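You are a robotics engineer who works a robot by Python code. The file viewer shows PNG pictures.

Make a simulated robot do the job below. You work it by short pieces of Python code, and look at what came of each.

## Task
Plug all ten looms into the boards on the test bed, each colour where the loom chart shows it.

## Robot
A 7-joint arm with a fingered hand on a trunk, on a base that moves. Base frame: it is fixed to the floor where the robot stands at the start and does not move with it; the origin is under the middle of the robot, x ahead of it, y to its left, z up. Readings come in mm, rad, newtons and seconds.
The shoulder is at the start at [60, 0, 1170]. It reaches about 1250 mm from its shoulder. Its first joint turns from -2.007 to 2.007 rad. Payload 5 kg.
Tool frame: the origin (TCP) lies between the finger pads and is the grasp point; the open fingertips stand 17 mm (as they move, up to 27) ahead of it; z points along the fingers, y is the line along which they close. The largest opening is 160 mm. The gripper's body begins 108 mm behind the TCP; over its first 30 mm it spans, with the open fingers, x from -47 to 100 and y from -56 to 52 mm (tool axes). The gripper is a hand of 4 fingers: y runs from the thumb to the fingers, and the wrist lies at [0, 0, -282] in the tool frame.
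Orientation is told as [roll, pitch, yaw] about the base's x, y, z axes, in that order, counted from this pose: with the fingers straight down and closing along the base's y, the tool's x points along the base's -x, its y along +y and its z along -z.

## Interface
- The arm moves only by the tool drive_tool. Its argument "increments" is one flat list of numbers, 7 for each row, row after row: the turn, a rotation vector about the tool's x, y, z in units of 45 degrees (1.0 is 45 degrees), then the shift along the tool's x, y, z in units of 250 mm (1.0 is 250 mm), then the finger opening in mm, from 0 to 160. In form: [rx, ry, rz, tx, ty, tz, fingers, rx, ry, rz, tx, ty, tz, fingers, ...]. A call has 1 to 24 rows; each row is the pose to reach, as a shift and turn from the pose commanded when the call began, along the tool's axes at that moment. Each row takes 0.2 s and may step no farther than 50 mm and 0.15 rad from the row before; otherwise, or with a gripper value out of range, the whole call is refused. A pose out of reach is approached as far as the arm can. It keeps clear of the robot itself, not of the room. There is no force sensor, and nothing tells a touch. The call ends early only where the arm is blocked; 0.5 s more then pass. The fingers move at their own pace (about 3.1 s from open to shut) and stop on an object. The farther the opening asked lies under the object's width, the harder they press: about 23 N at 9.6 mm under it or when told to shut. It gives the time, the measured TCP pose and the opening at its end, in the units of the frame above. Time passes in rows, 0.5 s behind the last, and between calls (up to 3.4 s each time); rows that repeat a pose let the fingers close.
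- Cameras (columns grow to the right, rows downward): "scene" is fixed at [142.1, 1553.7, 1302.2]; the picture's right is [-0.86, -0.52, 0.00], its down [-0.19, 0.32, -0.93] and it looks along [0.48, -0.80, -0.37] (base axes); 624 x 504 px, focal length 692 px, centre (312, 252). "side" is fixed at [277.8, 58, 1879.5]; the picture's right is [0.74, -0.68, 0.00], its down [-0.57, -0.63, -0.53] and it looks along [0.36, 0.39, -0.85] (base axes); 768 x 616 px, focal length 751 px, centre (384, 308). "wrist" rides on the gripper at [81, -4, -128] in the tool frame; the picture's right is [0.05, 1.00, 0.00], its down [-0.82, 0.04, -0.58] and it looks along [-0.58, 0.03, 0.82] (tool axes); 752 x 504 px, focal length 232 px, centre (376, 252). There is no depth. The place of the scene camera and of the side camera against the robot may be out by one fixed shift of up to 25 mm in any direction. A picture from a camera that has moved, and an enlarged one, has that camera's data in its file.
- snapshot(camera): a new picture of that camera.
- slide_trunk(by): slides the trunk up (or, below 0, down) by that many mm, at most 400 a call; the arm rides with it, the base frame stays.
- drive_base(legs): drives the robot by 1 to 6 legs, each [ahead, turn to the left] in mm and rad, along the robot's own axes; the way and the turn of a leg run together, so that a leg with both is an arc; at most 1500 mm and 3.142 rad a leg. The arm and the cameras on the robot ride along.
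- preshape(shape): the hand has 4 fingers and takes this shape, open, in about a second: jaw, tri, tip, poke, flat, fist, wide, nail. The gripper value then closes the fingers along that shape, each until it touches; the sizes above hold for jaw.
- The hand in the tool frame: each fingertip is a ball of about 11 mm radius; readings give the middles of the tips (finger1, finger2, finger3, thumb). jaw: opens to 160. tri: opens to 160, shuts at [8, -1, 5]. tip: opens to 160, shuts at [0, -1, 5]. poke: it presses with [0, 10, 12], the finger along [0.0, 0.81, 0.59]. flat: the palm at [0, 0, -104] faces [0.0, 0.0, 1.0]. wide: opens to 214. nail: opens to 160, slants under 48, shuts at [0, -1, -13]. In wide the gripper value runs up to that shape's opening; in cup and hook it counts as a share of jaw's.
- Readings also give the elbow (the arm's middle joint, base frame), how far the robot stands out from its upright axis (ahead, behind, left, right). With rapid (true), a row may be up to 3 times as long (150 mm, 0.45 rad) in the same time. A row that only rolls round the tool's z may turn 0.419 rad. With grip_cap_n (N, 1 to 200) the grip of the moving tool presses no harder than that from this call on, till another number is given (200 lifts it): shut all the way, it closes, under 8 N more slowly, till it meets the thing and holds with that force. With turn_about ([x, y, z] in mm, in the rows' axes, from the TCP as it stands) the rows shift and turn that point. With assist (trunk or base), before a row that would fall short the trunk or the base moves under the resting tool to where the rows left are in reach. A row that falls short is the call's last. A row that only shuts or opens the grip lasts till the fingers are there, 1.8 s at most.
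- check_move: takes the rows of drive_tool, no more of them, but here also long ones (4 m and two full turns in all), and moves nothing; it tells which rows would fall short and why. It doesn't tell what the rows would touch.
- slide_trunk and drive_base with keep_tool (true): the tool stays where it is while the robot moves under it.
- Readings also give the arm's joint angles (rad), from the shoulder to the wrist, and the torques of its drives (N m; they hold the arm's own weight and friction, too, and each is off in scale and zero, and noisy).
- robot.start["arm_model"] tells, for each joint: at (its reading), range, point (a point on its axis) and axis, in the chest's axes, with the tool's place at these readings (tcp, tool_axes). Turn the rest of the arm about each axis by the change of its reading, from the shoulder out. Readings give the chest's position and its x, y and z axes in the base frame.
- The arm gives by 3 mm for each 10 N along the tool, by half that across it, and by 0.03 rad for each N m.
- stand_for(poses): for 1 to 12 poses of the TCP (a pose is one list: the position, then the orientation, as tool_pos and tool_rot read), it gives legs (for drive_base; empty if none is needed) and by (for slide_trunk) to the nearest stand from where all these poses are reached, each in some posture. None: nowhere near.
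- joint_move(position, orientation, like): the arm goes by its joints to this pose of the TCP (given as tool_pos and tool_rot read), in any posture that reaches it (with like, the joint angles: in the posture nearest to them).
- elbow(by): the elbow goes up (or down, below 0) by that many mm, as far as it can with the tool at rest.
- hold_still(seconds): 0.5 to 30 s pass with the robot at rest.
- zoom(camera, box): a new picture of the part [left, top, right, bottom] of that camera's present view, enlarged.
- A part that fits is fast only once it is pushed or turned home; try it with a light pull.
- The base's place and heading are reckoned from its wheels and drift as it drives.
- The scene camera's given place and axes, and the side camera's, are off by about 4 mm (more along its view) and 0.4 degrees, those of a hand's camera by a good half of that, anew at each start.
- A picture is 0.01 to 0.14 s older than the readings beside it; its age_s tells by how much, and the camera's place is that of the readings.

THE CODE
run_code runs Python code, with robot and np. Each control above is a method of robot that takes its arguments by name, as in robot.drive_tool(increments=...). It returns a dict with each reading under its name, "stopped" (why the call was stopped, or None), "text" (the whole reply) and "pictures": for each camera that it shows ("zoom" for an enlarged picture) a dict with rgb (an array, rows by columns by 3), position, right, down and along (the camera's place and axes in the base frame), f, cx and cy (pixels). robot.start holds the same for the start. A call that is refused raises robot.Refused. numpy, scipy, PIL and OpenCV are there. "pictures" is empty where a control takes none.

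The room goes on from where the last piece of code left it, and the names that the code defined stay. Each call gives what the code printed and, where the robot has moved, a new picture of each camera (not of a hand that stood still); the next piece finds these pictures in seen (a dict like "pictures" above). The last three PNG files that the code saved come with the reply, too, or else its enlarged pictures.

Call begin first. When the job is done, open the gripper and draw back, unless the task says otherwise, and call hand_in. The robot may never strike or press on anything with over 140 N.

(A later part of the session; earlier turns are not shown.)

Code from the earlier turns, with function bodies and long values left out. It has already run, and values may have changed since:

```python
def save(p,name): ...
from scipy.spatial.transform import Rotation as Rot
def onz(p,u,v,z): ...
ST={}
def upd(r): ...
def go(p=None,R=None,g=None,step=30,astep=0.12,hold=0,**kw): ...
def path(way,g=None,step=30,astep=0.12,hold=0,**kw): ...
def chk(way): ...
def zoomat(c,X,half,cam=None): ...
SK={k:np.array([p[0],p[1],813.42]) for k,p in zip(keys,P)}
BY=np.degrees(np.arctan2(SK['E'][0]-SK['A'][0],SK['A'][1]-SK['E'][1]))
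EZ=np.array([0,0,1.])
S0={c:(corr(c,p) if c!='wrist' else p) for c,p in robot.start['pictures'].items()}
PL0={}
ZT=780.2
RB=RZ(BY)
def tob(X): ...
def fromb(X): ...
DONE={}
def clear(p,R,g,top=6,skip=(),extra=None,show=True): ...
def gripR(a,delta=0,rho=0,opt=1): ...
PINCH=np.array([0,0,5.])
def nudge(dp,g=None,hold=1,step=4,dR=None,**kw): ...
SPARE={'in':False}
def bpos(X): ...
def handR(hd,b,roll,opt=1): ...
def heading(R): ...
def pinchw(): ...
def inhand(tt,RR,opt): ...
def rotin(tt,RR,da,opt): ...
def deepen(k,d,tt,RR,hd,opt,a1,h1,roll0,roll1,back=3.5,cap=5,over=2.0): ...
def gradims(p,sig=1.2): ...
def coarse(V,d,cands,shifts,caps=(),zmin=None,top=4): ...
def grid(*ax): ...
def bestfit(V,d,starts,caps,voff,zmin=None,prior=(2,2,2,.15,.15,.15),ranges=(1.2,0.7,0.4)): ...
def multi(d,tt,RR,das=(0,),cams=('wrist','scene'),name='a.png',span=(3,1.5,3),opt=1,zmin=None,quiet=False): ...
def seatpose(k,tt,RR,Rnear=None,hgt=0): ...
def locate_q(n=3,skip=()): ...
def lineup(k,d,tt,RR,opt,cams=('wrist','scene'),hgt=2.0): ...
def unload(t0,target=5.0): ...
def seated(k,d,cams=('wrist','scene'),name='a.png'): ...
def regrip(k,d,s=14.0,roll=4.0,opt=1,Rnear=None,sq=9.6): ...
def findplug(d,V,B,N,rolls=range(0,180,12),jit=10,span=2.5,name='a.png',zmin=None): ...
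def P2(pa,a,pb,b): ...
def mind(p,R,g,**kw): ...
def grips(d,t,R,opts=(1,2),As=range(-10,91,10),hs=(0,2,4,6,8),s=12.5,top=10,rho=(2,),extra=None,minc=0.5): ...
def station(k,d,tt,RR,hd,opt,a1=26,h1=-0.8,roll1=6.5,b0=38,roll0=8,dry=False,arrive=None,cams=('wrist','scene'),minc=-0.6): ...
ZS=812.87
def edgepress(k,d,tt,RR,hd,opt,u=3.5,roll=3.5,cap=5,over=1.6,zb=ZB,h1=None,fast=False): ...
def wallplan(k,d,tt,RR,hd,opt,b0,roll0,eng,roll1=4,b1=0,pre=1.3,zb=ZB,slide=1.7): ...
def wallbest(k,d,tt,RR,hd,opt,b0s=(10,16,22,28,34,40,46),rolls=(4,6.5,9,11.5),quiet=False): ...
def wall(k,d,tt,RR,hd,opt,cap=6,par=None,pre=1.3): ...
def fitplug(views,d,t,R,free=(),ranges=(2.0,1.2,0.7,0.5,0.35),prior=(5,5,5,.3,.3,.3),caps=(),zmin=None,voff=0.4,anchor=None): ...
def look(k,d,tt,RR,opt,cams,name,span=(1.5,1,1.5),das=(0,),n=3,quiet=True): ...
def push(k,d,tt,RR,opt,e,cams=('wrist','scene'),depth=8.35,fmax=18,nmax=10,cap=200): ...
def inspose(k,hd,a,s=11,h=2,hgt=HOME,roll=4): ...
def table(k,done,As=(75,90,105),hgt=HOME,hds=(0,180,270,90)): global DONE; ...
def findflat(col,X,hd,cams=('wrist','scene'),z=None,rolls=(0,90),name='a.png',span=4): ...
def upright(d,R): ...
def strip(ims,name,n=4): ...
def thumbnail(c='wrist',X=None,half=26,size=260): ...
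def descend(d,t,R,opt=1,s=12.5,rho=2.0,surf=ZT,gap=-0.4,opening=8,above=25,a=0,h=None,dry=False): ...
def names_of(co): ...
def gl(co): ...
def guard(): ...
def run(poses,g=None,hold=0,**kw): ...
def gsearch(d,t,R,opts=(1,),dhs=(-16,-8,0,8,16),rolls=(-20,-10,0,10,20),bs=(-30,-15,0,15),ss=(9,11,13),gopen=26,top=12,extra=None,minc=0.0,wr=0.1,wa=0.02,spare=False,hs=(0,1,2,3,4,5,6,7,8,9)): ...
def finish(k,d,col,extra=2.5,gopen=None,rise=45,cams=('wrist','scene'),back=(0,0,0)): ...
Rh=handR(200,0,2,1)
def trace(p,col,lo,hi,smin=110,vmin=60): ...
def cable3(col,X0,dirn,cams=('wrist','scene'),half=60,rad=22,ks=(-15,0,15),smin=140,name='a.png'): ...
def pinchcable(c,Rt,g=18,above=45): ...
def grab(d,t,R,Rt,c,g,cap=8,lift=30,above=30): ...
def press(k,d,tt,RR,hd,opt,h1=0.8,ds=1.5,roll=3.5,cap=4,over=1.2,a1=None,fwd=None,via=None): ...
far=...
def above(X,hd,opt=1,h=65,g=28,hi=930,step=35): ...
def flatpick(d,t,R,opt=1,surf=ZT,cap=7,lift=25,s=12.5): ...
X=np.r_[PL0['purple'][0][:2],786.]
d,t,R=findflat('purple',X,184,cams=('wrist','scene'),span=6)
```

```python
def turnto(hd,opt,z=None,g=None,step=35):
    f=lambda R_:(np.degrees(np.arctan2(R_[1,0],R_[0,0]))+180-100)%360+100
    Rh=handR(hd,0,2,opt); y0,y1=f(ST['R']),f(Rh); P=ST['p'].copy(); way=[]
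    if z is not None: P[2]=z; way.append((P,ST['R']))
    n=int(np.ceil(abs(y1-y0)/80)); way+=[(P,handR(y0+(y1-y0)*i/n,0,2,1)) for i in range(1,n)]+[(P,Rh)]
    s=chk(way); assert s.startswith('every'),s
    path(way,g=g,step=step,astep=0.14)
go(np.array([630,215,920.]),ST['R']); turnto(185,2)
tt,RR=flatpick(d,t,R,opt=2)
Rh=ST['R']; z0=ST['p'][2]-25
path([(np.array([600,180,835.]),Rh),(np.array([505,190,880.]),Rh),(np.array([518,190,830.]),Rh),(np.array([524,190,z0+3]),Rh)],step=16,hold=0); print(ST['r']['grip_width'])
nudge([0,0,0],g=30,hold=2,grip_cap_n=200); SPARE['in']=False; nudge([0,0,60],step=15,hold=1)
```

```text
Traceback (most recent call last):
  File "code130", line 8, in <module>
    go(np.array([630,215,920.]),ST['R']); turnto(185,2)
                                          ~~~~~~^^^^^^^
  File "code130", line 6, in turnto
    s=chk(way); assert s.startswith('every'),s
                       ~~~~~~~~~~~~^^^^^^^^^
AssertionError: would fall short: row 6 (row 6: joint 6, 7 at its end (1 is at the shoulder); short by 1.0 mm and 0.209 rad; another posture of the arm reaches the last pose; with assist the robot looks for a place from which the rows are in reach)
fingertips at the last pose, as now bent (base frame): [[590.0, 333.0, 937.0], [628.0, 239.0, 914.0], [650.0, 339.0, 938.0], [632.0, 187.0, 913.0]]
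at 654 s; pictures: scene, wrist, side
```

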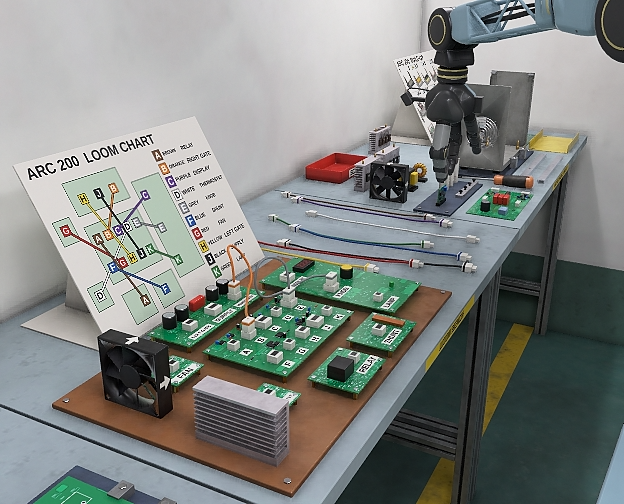

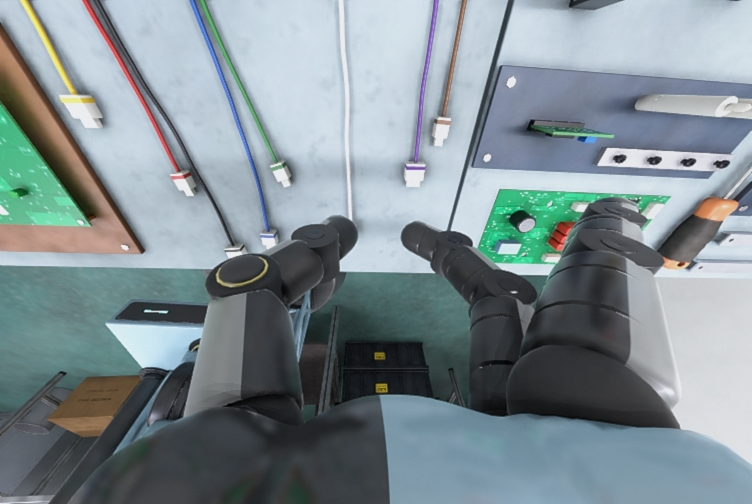

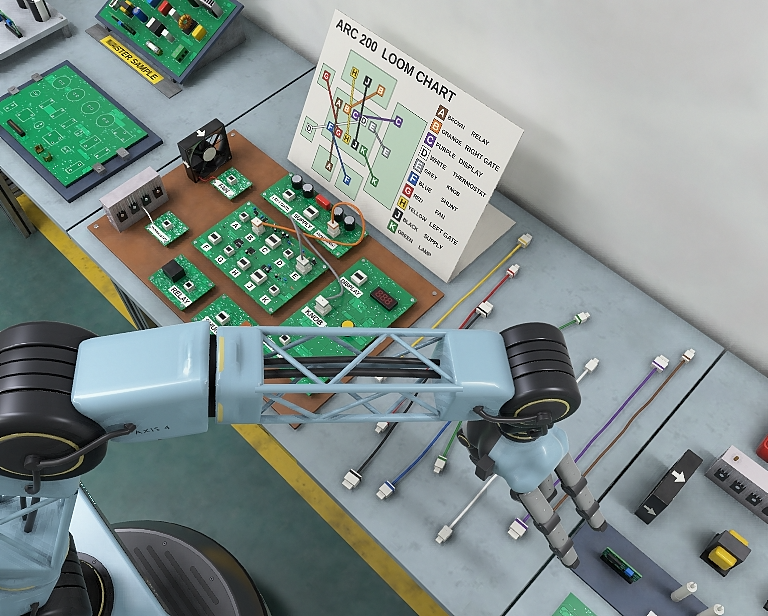

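```python
print(ST['q'],[j['range'] for j in robot.start['arm_model']['joints']] if 'joints' in robot.start['arm_model'] else robot.start['arm_model'])
print(ST['r']['elbow'] if 'elbow' in ST['r'] else list(ST['r'].keys()))
```

```text
[ 0.27  0.31 -0.34  1.47  0.07  1.35  0.88] {'at': [-0.8772, 0.43686, 0.70564, 1.78076, -0.32323, 1.04283, 0.13055], 'range': [[-1.95477, 1.95477], [-0.31416, 2.70526], [-2.56563, 2.56563], [0.03491, 2.56563], [-2.86234, 2.86234], [-2.00713, 2.00713], [-3.00197, 3.00197]], 'point': [[60.0, -0.3, -99.9], [60.0, -0.4, 0.1], [100.5, 48.3, 135.8], [192.5, 202.7, 438.5], [186.8, 351.3, 399.7], [151.4, 619.7, 241.9], [151.4, 619.7, 171.9]], 'axis': [[0.0, 0.0003, -1.0], [-0.7689, 0.6393, 0.0002], [0.2705, 0.3251, 0.9062], [-0.961, 0.0347, 0.2744], [-0.1129, 0.8565, -0.5036], [-0.9914, -0.1306, 0.0], [0.0, 0.0002, -1.0]], 'slides': [False, False, False, False, False, False, False], 'tcp': [151.4, 619.7, -39.9], 'tool_axes': [[-1.0, -0.0004, 0.0], [-0.0004, 1.0, 0.0002], [0.0, 0.0002, -1.0]]}
[253.6, 492.7, 1250.1]
at 654 s; pictures: none, as the robot has not moved
```

```python
yawof=lambda R_:(np.degrees(np.arctan2(R_[1,0],R_[0,0]))+180+180-100)%360+100 if False else (heading(R_@gripR(0,opt=1).T)-100)%360+100
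def turnto(hd,opt,z=None,g=None,step=35):
    Rh=handR(hd,0,2,opt); y0,y1=yawof(ST['R']),yawof(Rh); P=ST['p'].copy()
    if z is not None and abs(z-P[2])>3: P[2]=z; go(P,ST['R'],step=step,g=g)
    n=max(1,int(np.ceil(abs(y1-y0)/110)))
    for i in range(1,n+1):
        way=[(P,Rh if i==n else handR(y0+(y1-y0)*i/n,0,2,1))]; s=chk(way); assert s.startswith('every'),s
        path(way,g=g,step=step,astep=0.14)
print(yawof(ST['R']),yawof(handR(185,0,2,2)))
turnto(185,2)
tt,RR=flatpick(d,t,R,opt=2)
Rh=ST['R']; z0=ST['p'][2]-25
path([(np.array([600,180,835.]),Rh),(np.array([505,190,880.]),Rh),(np.array([518,190,830.]),Rh),(np.array([524,190,z0+3]),Rh)],step=16,hold=0); print(ST['r']['grip_width'])
nudge([0,0,0],g=30,hold=2,grip_cap_n=200); SPARE['in']=False; nudge([0,0,60],step=15,hold=1)
```

```text
184.04466111532417 365.0
h 8.0 [(-0.3, 'table', 'tnail'), (1.4, 'table', 'fnail'), (2.3, 'table', 'ttip'), (3.6, 'table', 'ftip')]
camera offset [1.02 0.22 0.75] [0.89]
closed 15.0
15.0
at 674 s; pictures: scene, wrist, side, 1794_zoom.png
```

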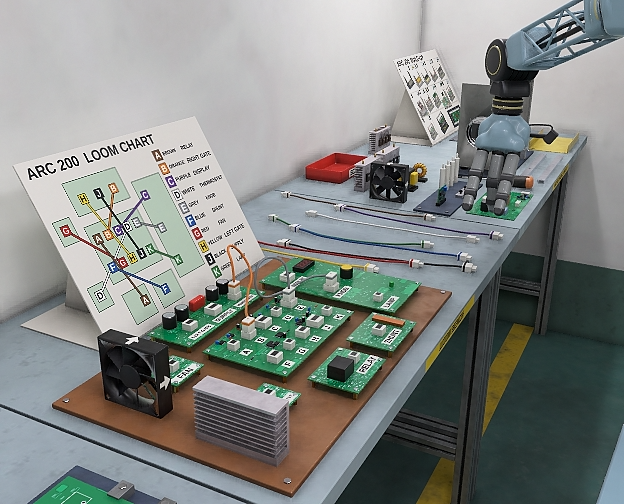

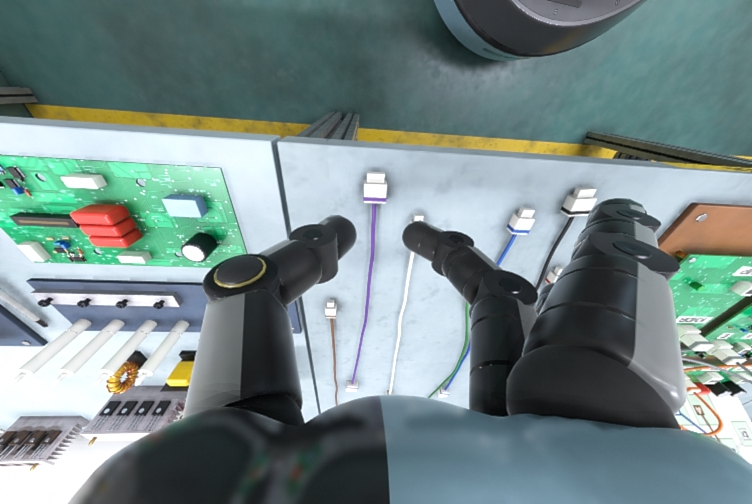

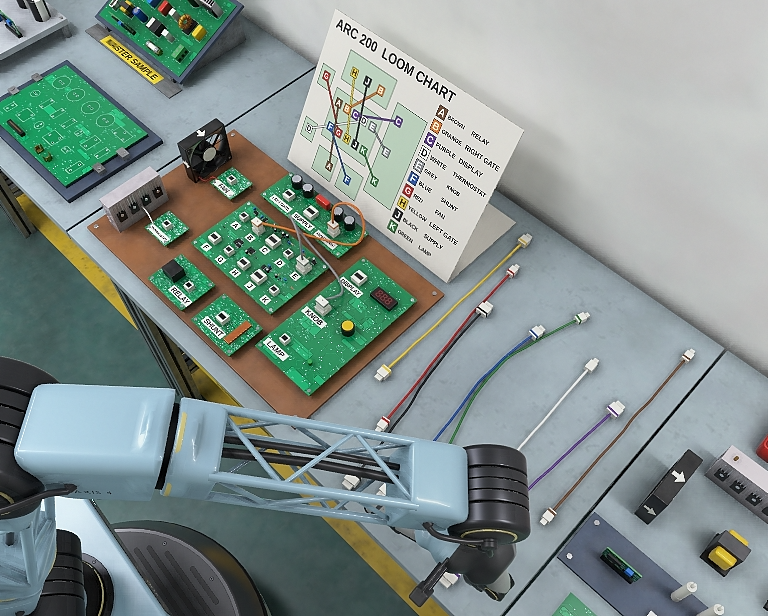

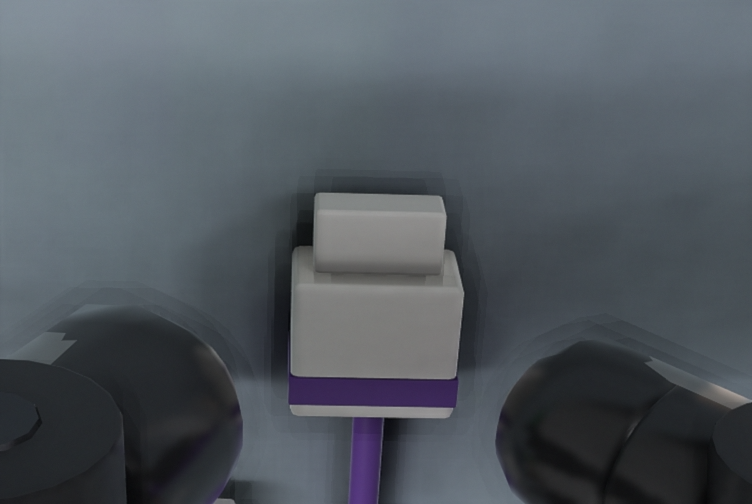

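```python
X=onz(S0['side'],616,409,788); print(X)
above(X,5,1,h=55,hi=870)
d,t,R=findflat('purple',X,5,cams=('wrist','scene'),span=6)
def leanR(X,Rh,b):
    r=np.r_[np.array(X[:2])-[80,563],0]; r/=np.linalg.norm(r)
    return Rot.from_rotvec(np.cross(r,EZ)*np.radians(b)).as_matrix()@Rh
for X_,yw in (([780,230,1000],365),([660,240,1150],365),([640,300,1195],300),([720,450,1195],230),([800,535,1190],184)):
    for b in (0,15,30,45):
        s=chk([(np.array(X_,float),leanR(X_,handR(yw,0,2,1),b))])
        if s.startswith('every'): break
    print(X_,b,s[:60].replace('\n',' '),leanR(X_,handR(yw,0,2,1),b)[:,2])
```

```text
[889.98 195.04 788.  ]
Traceback (most recent call last):
  File "code133", line 2, in <module>
    above(X,5,1,h=55,hi=870)
    ~~~~~^^^^^^^^^^^^^^^^^^^
  File "code129", line 10, in above
    way.append((Xt,Rh)); s=chk(way); assert s.startswith('every'),s
                                            ~~~~~~~~~~~~^^^^^^^^^
AssertionError: would fall short: row 3 (row 3: the arm is stretched; short by 6.0 mm and 0.0 rad; another posture of the arm reaches the last pose; with assist the robot looks for a place from which the rows are in reach)
fingertips at the last pose, as now bent (base frame): [[848.0, 314.0, 861.0], [886.0, 220.0, 836.0], [908.0, 321.0, 862.0], [891.0, 166.0, 837.0]]
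at 674 s; pictures: scene, wrist, side
```

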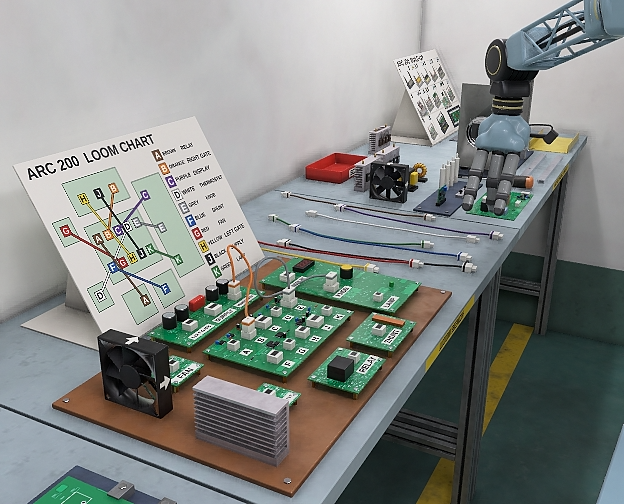

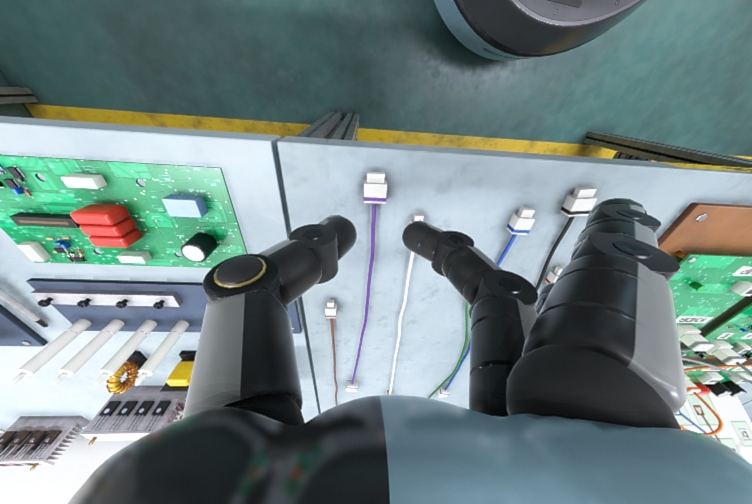

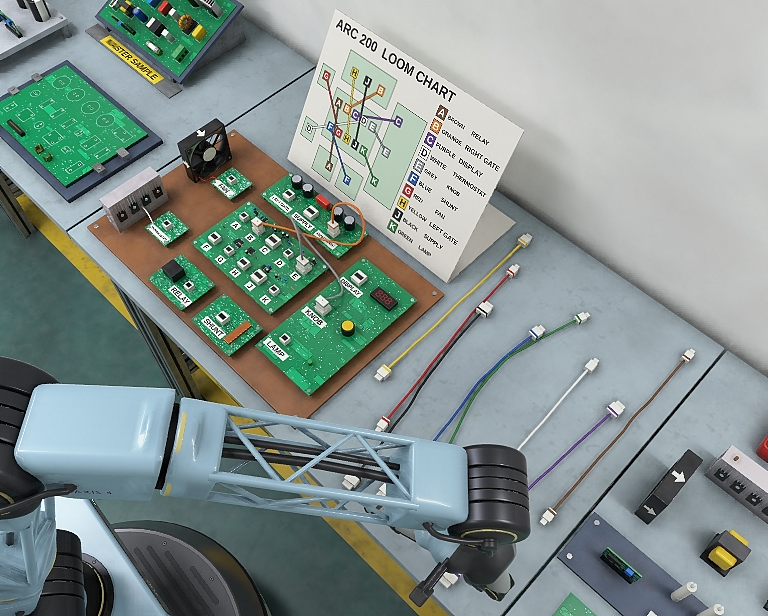

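```python
go(np.array([600,230,900.]),ST['R'])
r=upd(robot.slide_trunk(by=150,keep_tool=True)); print(r['stopped'],ST['p'],ST['q'],{k:v for k,v in r.items() if 'chest' in k})
def leanR(X,Rh,b):
    r=np.r_[np.array(X[:2])-[80,563],0]; r/=np.linalg.norm(r)
    return Rot.from_rotvec(np.cross(r,EZ)*np.radians(b)).as_matrix()@Rh
for X_,yw in (([890,195,880],365),([966,485,860],365),([1030,517,830],365),([983,339,830],365),([780,230,1000],365),([660,240,1150],365),([640,300,1195],300),([720,450,1195],230),([800,535,1190],195)):
    for b in (0,15,30,45):
        s=chk([(np.array(X_,float),leanR(X_,handR(yw,0,2,1),b))])
        if s.startswith('every'): break
    print(X_,b,s[:90].replace('\n',' '),leanR(X_,handR(yw,0,2,1),b)[:,2])
```

```text
None [599.7 229.1 898.7] [ 0.4   0.36 -0.21  1.77  0.12  1.04 -2.32] {'chest position': [14.5, 561.8, 935.9], 'chest axes': [[0.9999, -0.0112, -0.0002], [0.0112, 0.9999, 0.0001], [0.0002, -0.0001, 1.0]]}
Traceback (most recent call last):
  File "code134", line 8, in <module>
    s=chk([(np.array(X_,float),leanR(X_,handR(yw,0,2,1),b))])
                               ~~~~~^^^^^^^^^^^^^^^^^^^^^^
  File "code134", line 4, in leanR
    r=np.r_[np.array(X[:2])-[80,563],0]; r/=np.linalg.norm(r)
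                                         ^^^^^^^^^^^^^^^^^^^^
numpy._core._exceptions._UFuncOutputCastingError: Cannot cast ufunc 'divide' output from dtype('float64') to dtype('int64') with casting rule 'same_kind'
at 678 s; pictures: scene, wrist, side
```

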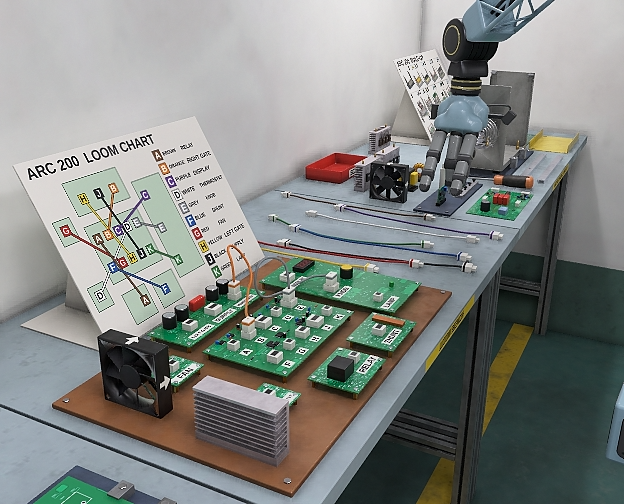

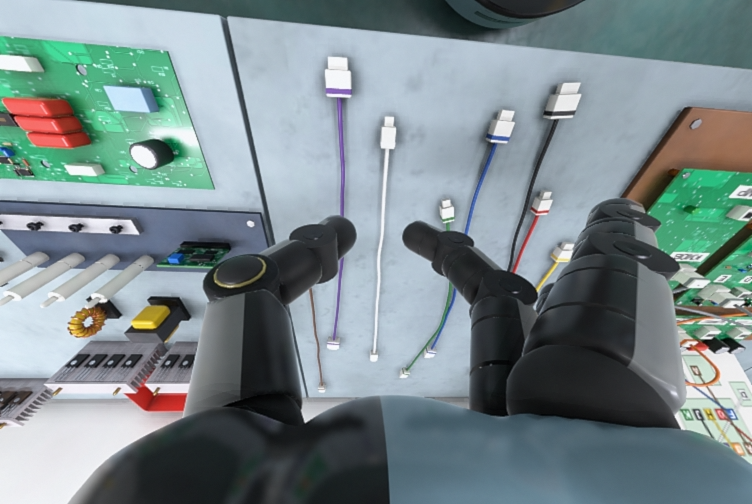

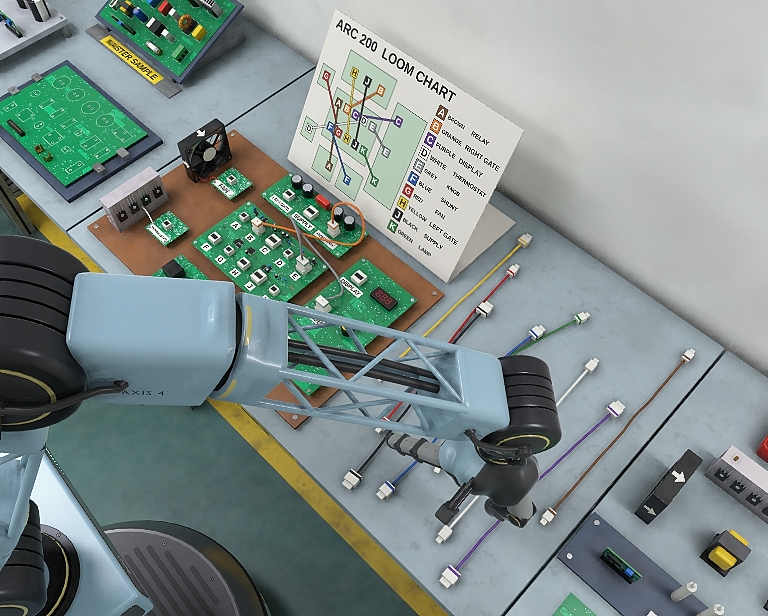

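```python
def leanR(X,Rh,b):
    r=np.r_[np.array(X[:2],float)-[80,563],0.]; r/=np.linalg.norm(r)
    return Rot.from_rotvec(np.cross(r,EZ)*np.radians(b)).as_matrix()@Rh
for X_,yw in (([890,195,880],365),([966,485,860],365),([1030,517,830],365),([983,339,830],365),([780,230,1000],365),([660,240,1150],365),([640,300,1195],300),([720,450,1195],230),([800,535,1190],195)):
    for b in (0,15,30,45):
        s=chk([(np.array(X_,float),leanR(X_,handR(yw,0,2,1),b))])
        if s.startswith('every'): break
    print(X_,b,s[:90].replace('\n',' '),leanR(X_,handR(yw,0,2,1),b)[:,2])
for b in (20,26,33,40):
    print(b,chk([(SK['LAMP']+[20,0,100],handR(275,0,2,1)),(SK['LAMP']+[20,0,40],handR(190,0,2,1)),(SK['LAMP']+[15,0,10],handR(190,b,4,1))])[:90])
```

```text
[890, 195, 880] 0 every row is in reach fingertips at the last pose, as now bent (base frame): [[849.0, 316. [-0.    0.03 -1.  ]
[966, 485, 860] 0 every row is in reach fingertips at the last pose, as now bent (base frame): [[925.0, 605. [-0.    0.03 -1.  ]
[1030, 517, 830] 15 every row is in reach fingertips at the last pose, as now bent (base frame): [[986.0, 638. [ 0.26  0.02 -0.97]
[983, 339, 830] 0 every row is in reach fingertips at the last pose, as now bent (base frame): [[942.0, 459. [-0.    0.03 -1.  ]
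[780, 230, 1000] 0 every row is in reach fingertips at the last pose, as now bent (base frame): [[739.0, 351. [-0.    0.03 -1.  ]
[660, 240, 1150] 0 every row is in reach fingertips at the last pose, as now bent (base frame): [[619.0, 361. [-0.    0.03 -1.  ]
[640, 300, 1195] 0 every row is in reach fingertips at the last pose, as now bent (base frame): [[732.0, 388. [ 0.03  0.02 -1.  ]
[720, 450, 1195] 0 every row is in reach fingertips at the last pose, as now bent (base frame): [[834.0, 394. [ 0.03 -0.02 -1.  ]
[800, 535, 1190] 0 every row is in reach fingertips at the last pose, as now bent (base frame): [[861.0, 424. [ 0.01 -0.03 -1.  ]
20 every row is in reach
fingertips at the last pose, as now bent (base frame): [[634.0, 517.
26 every row is in reach
fingertips at the last pose, as now bent (base frame): [[632.0, 517.
33 would fall short: row 7 (row 7: the arm would meet the robot's body; short by 5.0 mm and 0
40 would fall short: row 7 (row 7: the arm would meet the robot's body; short by 8.0 mm and 0
at 678 s; pictures: scene, wrist, side
```

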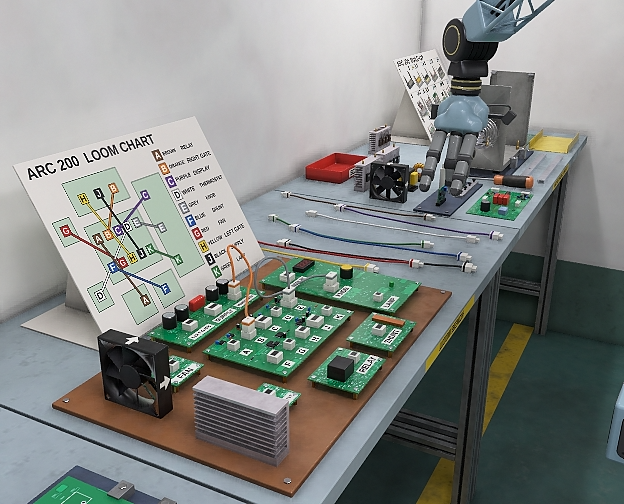

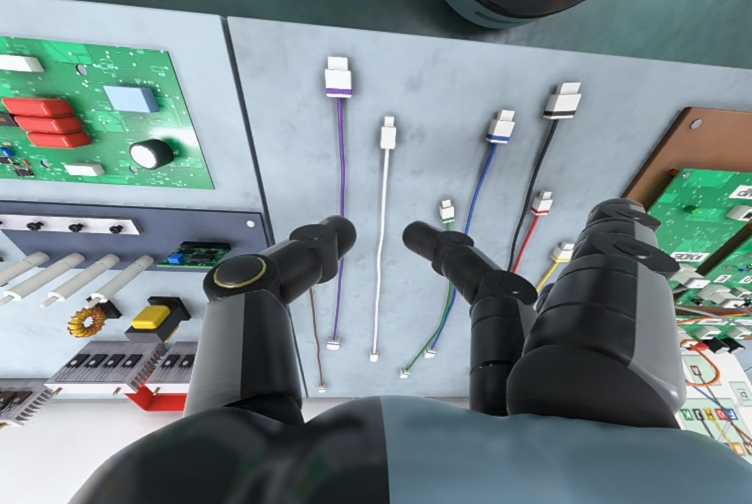

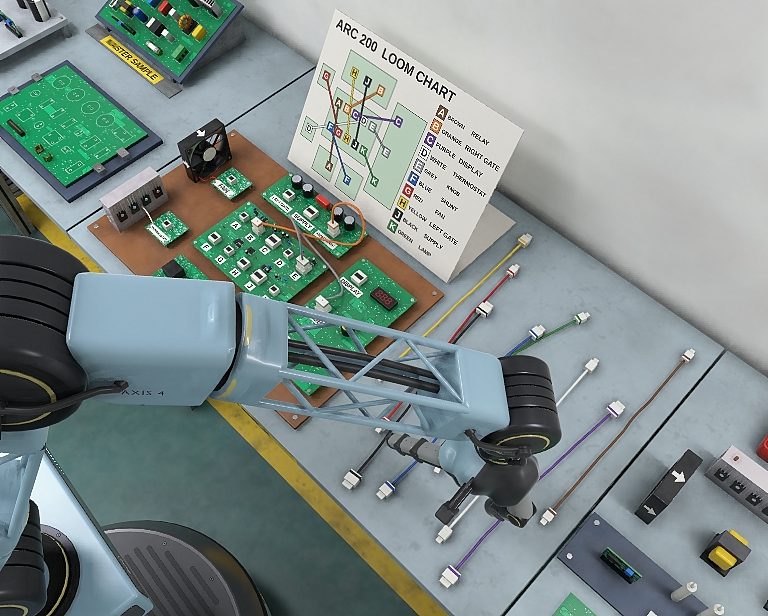

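```python
X=onz(S0['side'],616,409,788)
above(X,5,1,h=55,hi=880)
d,t,R=findflat('purple',X,5,cams=('wrist','scene'),span=6)
descend(d,t,R,opt=1,dry=True)
```

```text
[895.76 194.69 786.28] bed [ 172.75 -622.71  786.28] heading -2 slant -0 roll -0 W 20.15 [0.92, 0.89]
h 7.8 [(-0.3, 'table', 'tnail'), (1.3, 'table', 'fnail'), (2.3, 'table', 'ttip'), (3.5, 'table', 'ftip')]
at 682 s; pictures: scene, wrist, side, a.png
```

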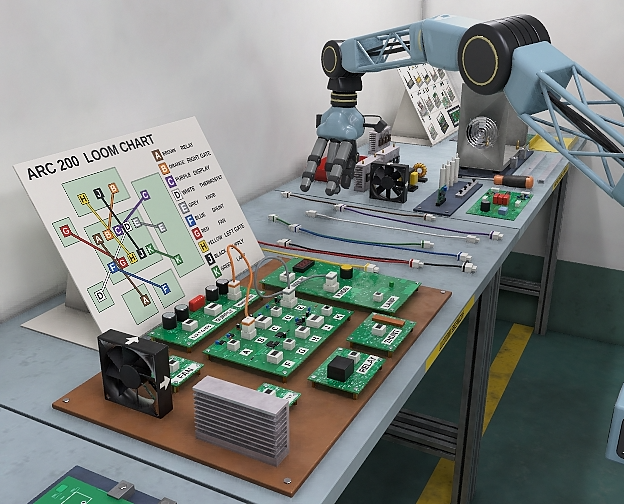

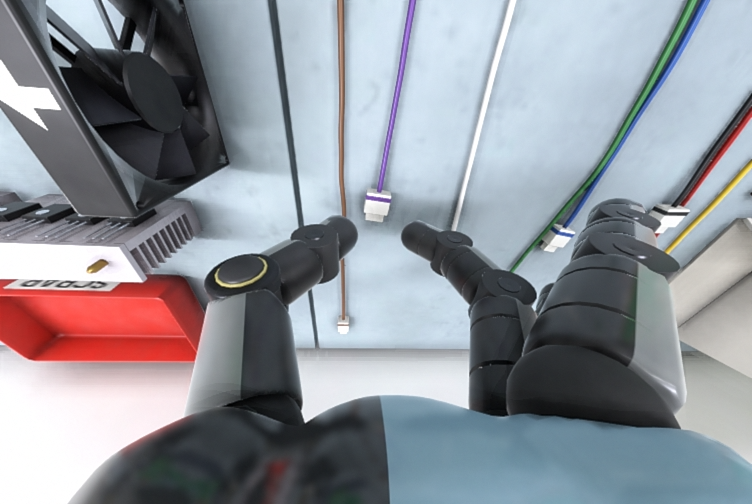

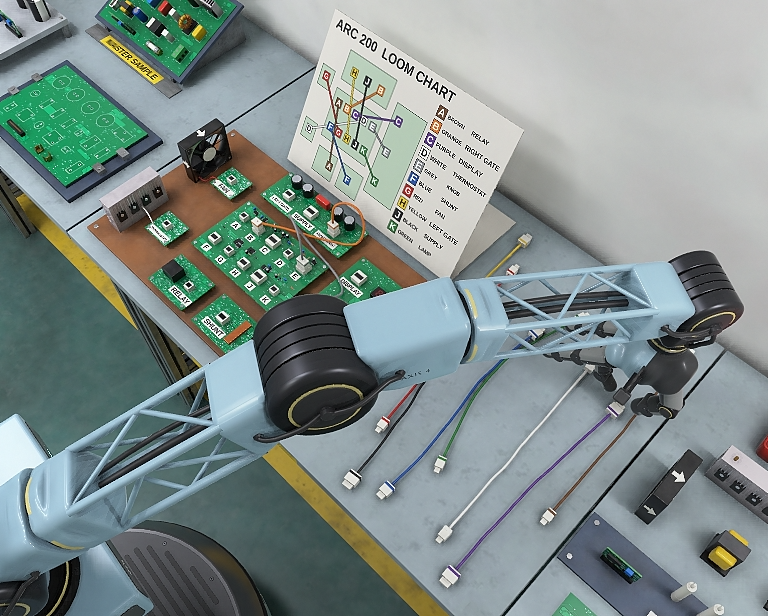

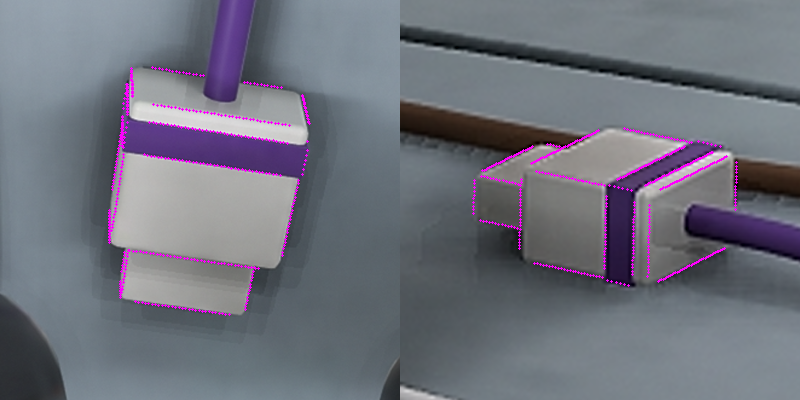

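```python
def flatpick(d,t,R,opt=1,surf=ZT,cap=7,lift=25,s=12.5,opening=6):
    p,Rt=descend(d,t,R,opt=opt,s=s,surf=surf,opening=opening)
    P0,R0_=ST['p'],ST['R']; ST['g']=0
    run([(P0+R[:,0]*0.15*(i%2*2-1),R0_) for i in range(5)]+[(P0+[0,0,z],R0_) for z in (1.5,5,11,18,lift)],hold=0,grip_cap_n=cap)
    SPARE['in']=True; print('closed',ST['r']['grip_width'])
    return Rt.T@(t-p),Rt.T@R
def HY(yw): return handR(yw,0,2.5,1)
def carry(legs,step=36,gmin=3):
    """legs: lists of (point, yaw); each list is one call"""
    for leg in legs:
        way=[(np.array(X_,float),HY(y_)) for X_,y_ in leg]; s=chk(way); assert s.startswith('every'),s
        path(way,step=step,astep=0.13); print('g',ST['r']['grip_width'],end=' '); assert ST['r']['grip_width']>gmin
tt,RR=flatpick(d,t,R,1)
carry([[([800,200,950],358),([690,215,1100],350),([640,270,1195],300),([760,500,1200],230)],
       [([805,535,1195],200),([800,540,1140],184),([720,585,1010],184),([610,625,890],184)]])
tt,RR=press('LAMP',d,tt,RR,180+BY,1,ds=1.0,a1=16)
tt,RR=multi(d,tt,RR,das=(-16,-8,0,8),cams=('wrist','scene'),name='a.png',span=(2.5,1.5,2.5),opt=1)
```

```text
h 7.8 [(-0.3, 'table', 'tnail'), (1.3, 'table', 'fnail'), (2.3, 'table', 'ttip'), (3.4, 'table', 'ftip')]
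camera offset [0.57 0.2  0.41] [0.93]
closed 6.4
g 6.4 g 6.4 h1 0.8 [(0.6, 'dispb', 'tnail'), (3.3, 'dispb', 'fnail'), (3.9, 'sLAMP', 'ttip')]
STOPPED stopped in row 16: the arm was blocked; the commanded pose is now the measured one
Traceback (most recent call last):
  File "code123", line 12, in press
    gop(c-n*ds+[0,0,h1-over]-ow,Rb,step=1.1,astep=0.04,hold=2); print('g',ST['r']['grip_width'],'h',(pinchw()+ow-c)[2].round(1))
    ~~~^^^^^^^^^^^^^^^^^^^^^^^^^^^^^^^^^^^^^^^^^^^^^^^^^^^^^^^
  File "code54", line 9, in gop
    def gop(c,R,**kw): return go(np.array(c,float)-R@PINCH,R,**kw)
                              ~~^^^^^^^^^^^^^^^^^^^^^^^^^^^^^^^^^^
  File "code8", line 39, in go
    return run(rows_for([(p,R)],step,astep),g,hold,**kw)
  File "code95", line 19, in run
    print('STOPPED',r['stopped']); raise RuntimeError(r['text'][:600])
                                   ^^^^^^^^^^^^^^^^^^^^^^^^^^^^^^^^^^^
RuntimeError: time: 706.7
tool_pos: [583.7, 636.2, 837.8]
tool_rot: [0.05, -0.262, -3.09]
grip_width: 8.9
shape: tip
fingertips: [[29.4, 104.8, -1.0], [0.2, 9.2, 3.8], [-30.0, 104.8, -0.3], [-0.3, -13.5, 1.7]]
joint angles: [-0.41, 0.377, -0.293, 1.939, 0.08, 1.108, 1.58]
joint torques: [-0.74, -26.66, -2.15, -7.62, 0.05, -0.18, 0.1]
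elbow: [281.7, 635.1, 1385.7]
joints allow a turn about the tool's z of: [0.349, -4.887]
trunk travel left (down, up): [-291.0, 699.0]
robot x, y, heading: [20.0, 562.7, -0.015]
stands out: [710.0, 310.0, 350.0, 350.0]
chest position: [12.8, 563.1, 935.2]
chest axes: [[0.9999,
at 707 s; pictures: scene, wrist, side, 1844_zoom.png, 1845_zoom.png, 1846_zoom.png
```

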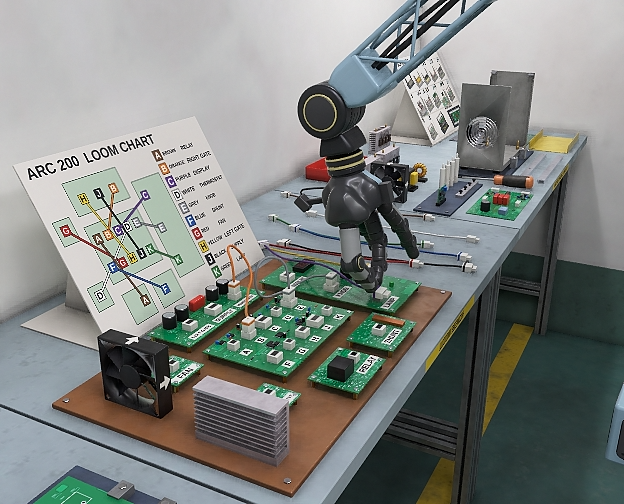

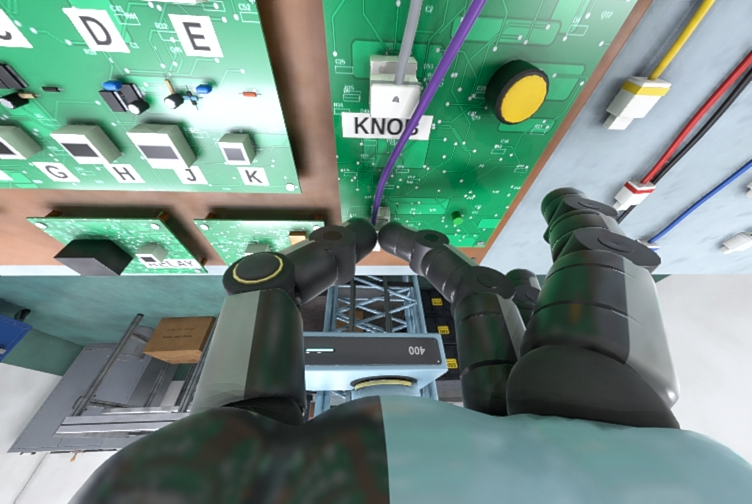

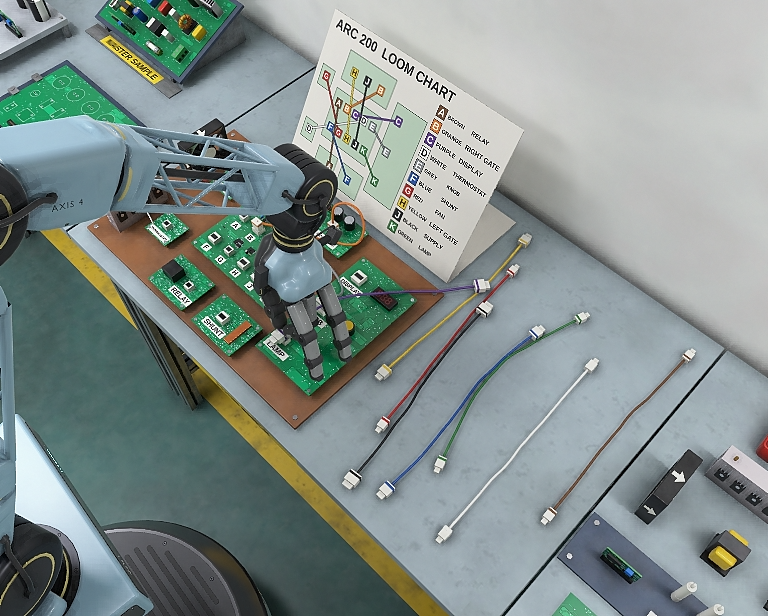

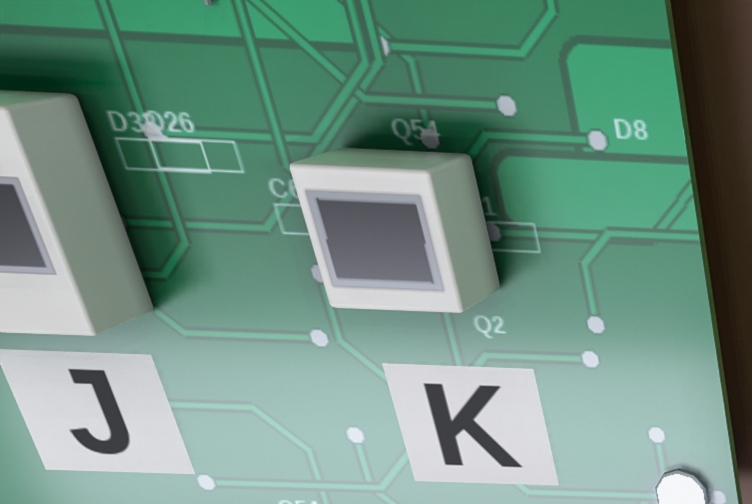

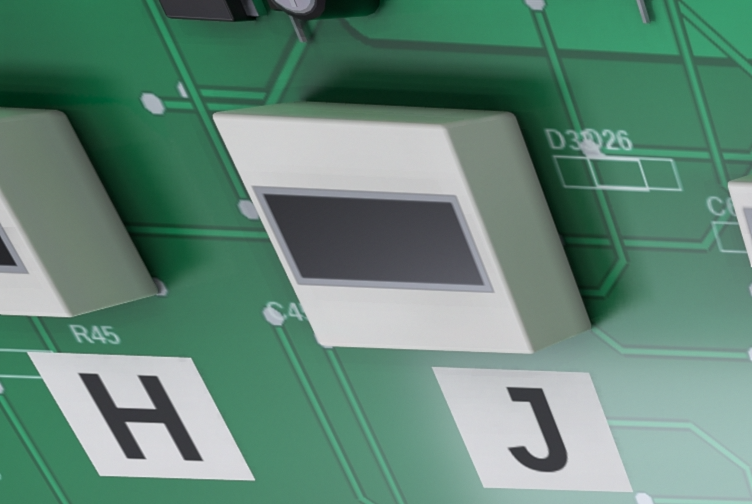

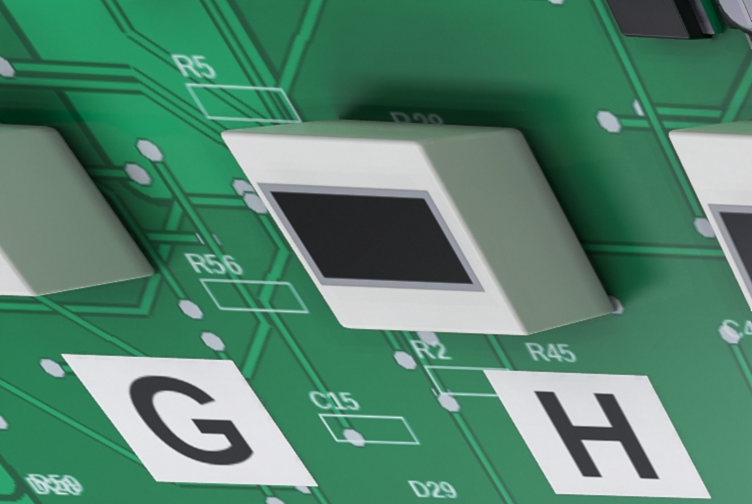

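```python
print(ST['r']['grip_width'],tob(pinchw()))
strip([thumbnail(c_,X=SK['LAMP']+[0,0,8],half=32,size=420) for c_ in('wrist','scene','side')],'a.png',3)
```

```text
8.9 [-111.53 -162.26  832.98]
at 707 s; pictures: a.png
```

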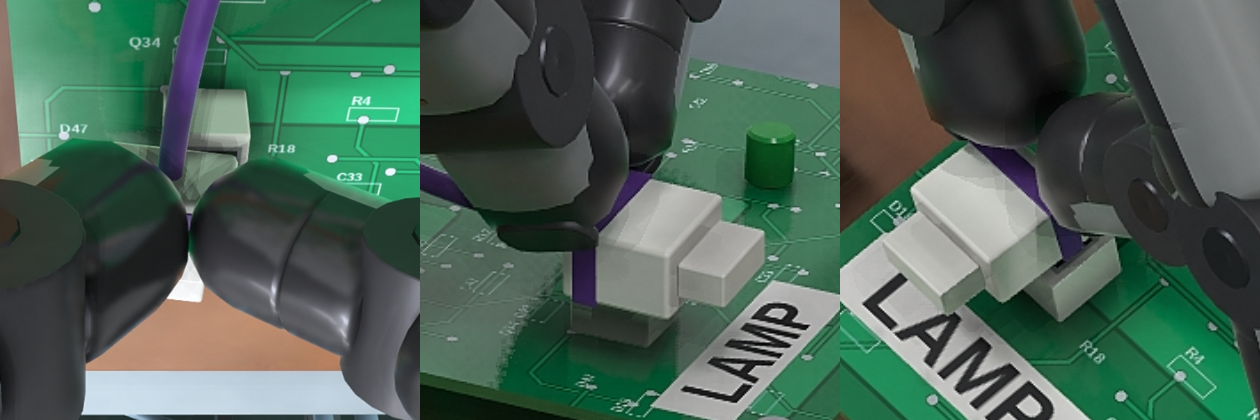

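```python
Xp=fromb([-124,-161,818.6])
d,t,R=findflat('purple',Xp,184,cams=('scene','side'),z=ZS,rolls=(0,),span=6)
print(tob(t-R[:,0]*d['L']),tob(SK['LAMP']))
print([tob(ST['p']+ST['R']@np.array(x)).round(1) for x in ST['r']['fingertips']])
```

```text
[560.99 638.48 819.14] bed [-132.75 -158.28  819.14] heading -179 slant 0 roll 7 W 20.15 [0.96, 0.81]
[-114.86 -159.09  819.15] [-118.92 -164.91  813.42]
[array([ -81.6, -267. ,  836.2]), array([-111. , -171.4,  834.5]), array([-139.1, -266.3,  850.9]), array([-111. , -148.6,  835.6])]
at 707 s; pictures: a.png
```

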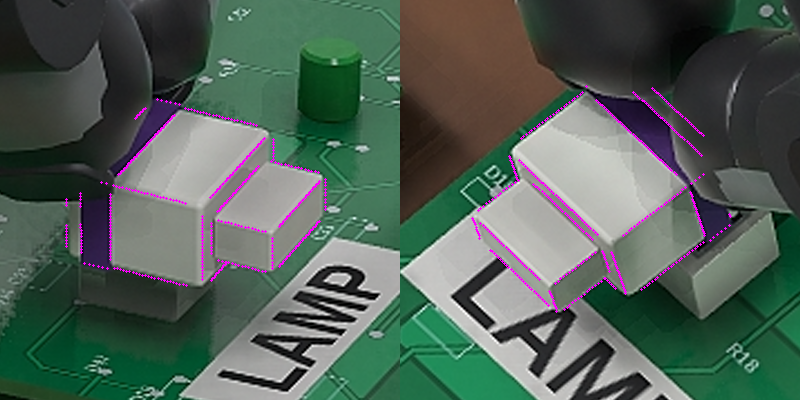

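```python
nudge(RB@[5,-5.5,0.3],step=1.5,hold=1)
d,t,R=findflat('purple',fromb([-123,-164,818.6]),184,cams=('scene','side'),z=ZS,rolls=(0,),span=5,name='b.png')
if abs(tob(t)[1]+165)<3.5:
    nudge([0,0,0],g=14,hold=1,grip_cap_n=200); nudge([0,0,0],g=29,hold=3); SPARE['in']=False
    locate_q(skip=('LAMP',))
    d,t,R=findflat('purple',t-R[:,0]*5,184,cams=('wrist','scene','side'),z=ZS,rolls=(0,),span=4)
```

```text
[560.46 632.64 816.86] bed [-133.65 -164.08  816.86] heading 171 slant 2 roll 1 W 20.15 [0.41, 0.22]
[554.16 635.57 818.99] bed [-139.75 -160.75  818.99] heading 170 slant 0 roll 0 W 20.15 [0.33, 0.93, 0.9]
at 712 s; pictures: scene, wrist, side, b.png, a.png
```

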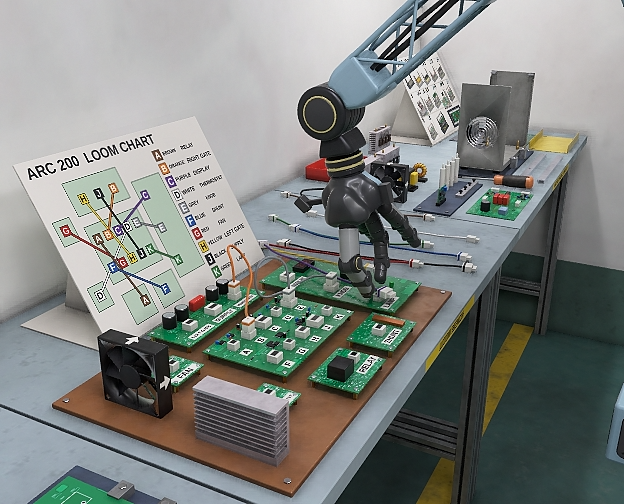

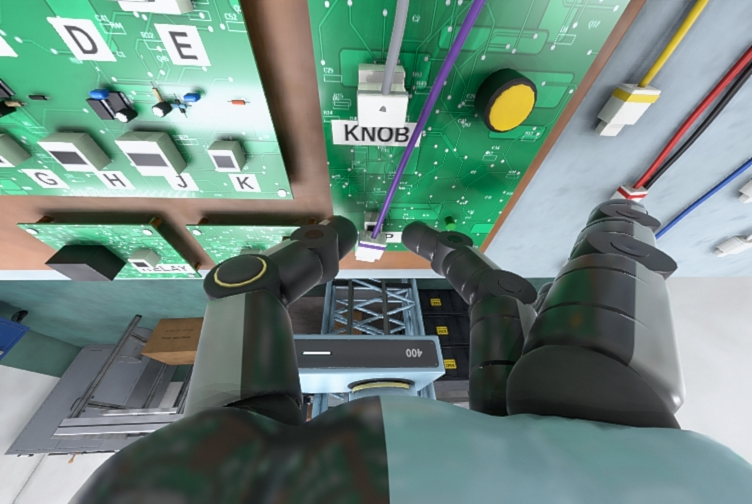

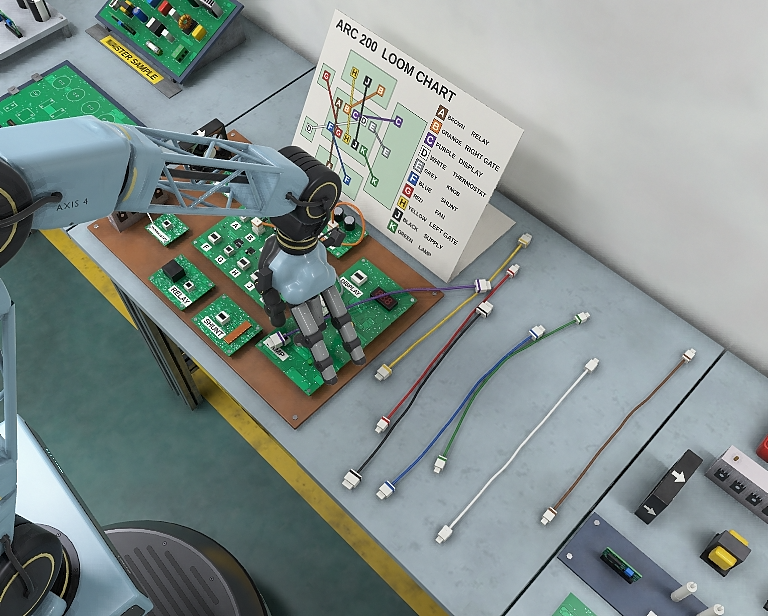

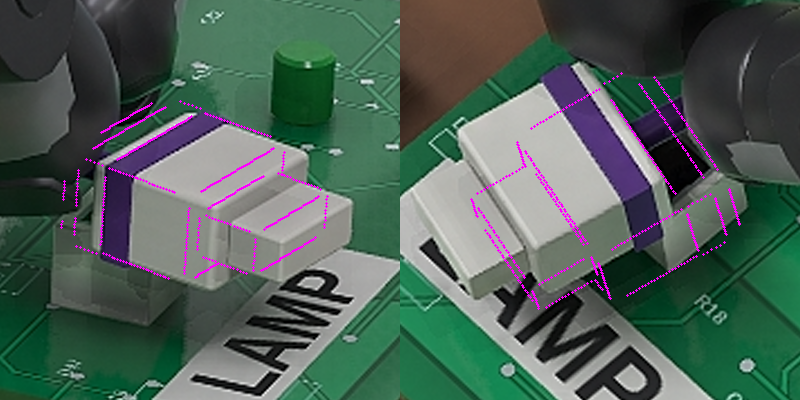

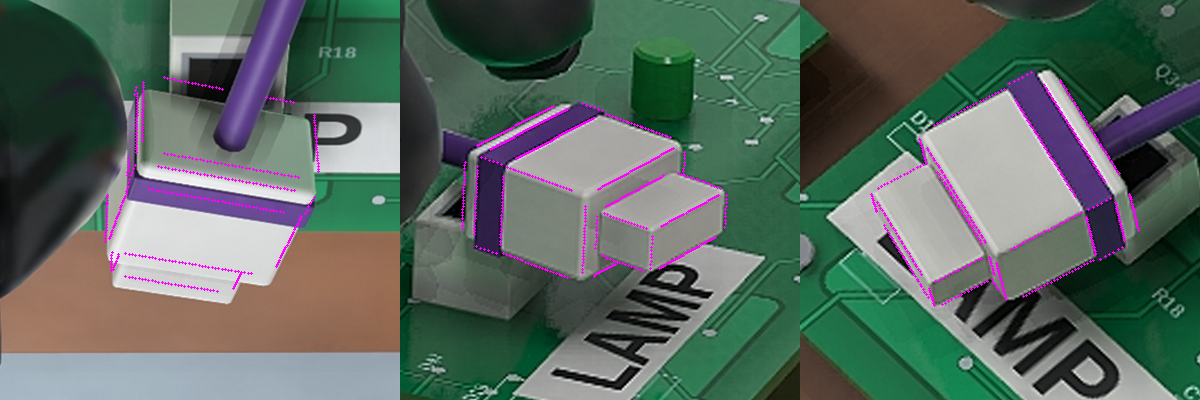

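```python
d,t,R=findflat('purple',t-R[:,0]*5,170,cams=('scene','side'),z=ZS,rolls=(0,),span=3,name='b.png')
Rt=handR(heading(R),-8,2.5,1); c=t-R[:,0]*12.8+[0,0,0.3]; SPARE['in']=False; clear(c-Rt@PINCH,Rt,28); SPARE['in']=True; clear(c-Rt@PINCH,Rt,17)
nudge([0,0,8],step=4,hold=0)
tt,RR=grab(d,t,R,Rt,c,29,cap=12,lift=24,above=22)
tt,RR=multi(d,tt,RR,das=(-8,0,8),cams=('wrist','scene'),name='a.png',span=(2.5,1.5,2.5),opt=1)
```

```text
[554.09 635.56 819.12] bed [-139.82 -160.75  819.12] heading 170 slant 0 roll 0 W 20.15 [0.93, 0.9]
[(1.4, 'dispb', 'tnail'), (3.7, 'dispb', 'fnail'), (8.7, 'sLAMP', 'ftip'), (8.8, 'sLAMP', 'ttip'), (14.8, 'shb', 'tnail'), (15.5, 'shb', 'ttip')]
[(1.6, 'dispb', 'tnail'), (3.4, 'dispb', 'fnail'), (3.7, 'sLAMP', 'ftip'), (3.9, 'sLAMP', 'ttip'), (16.3, 'bed', 'tnail'), (18.1, 'bed', 'fnail')]
camera offset [-0.05  0.02  0.05] [0.93] True
closed 15.1
bed [-139.23 -159.23  843.69] n [-0.97  0.25 -0.01] [0.94, 0.91] a=8.5 pinch [-13.13   0.58   0.08] y [-0.01  1.    0.03] g 15.1
at 720 s; pictures: scene, wrist, side, b.png, a.png
```

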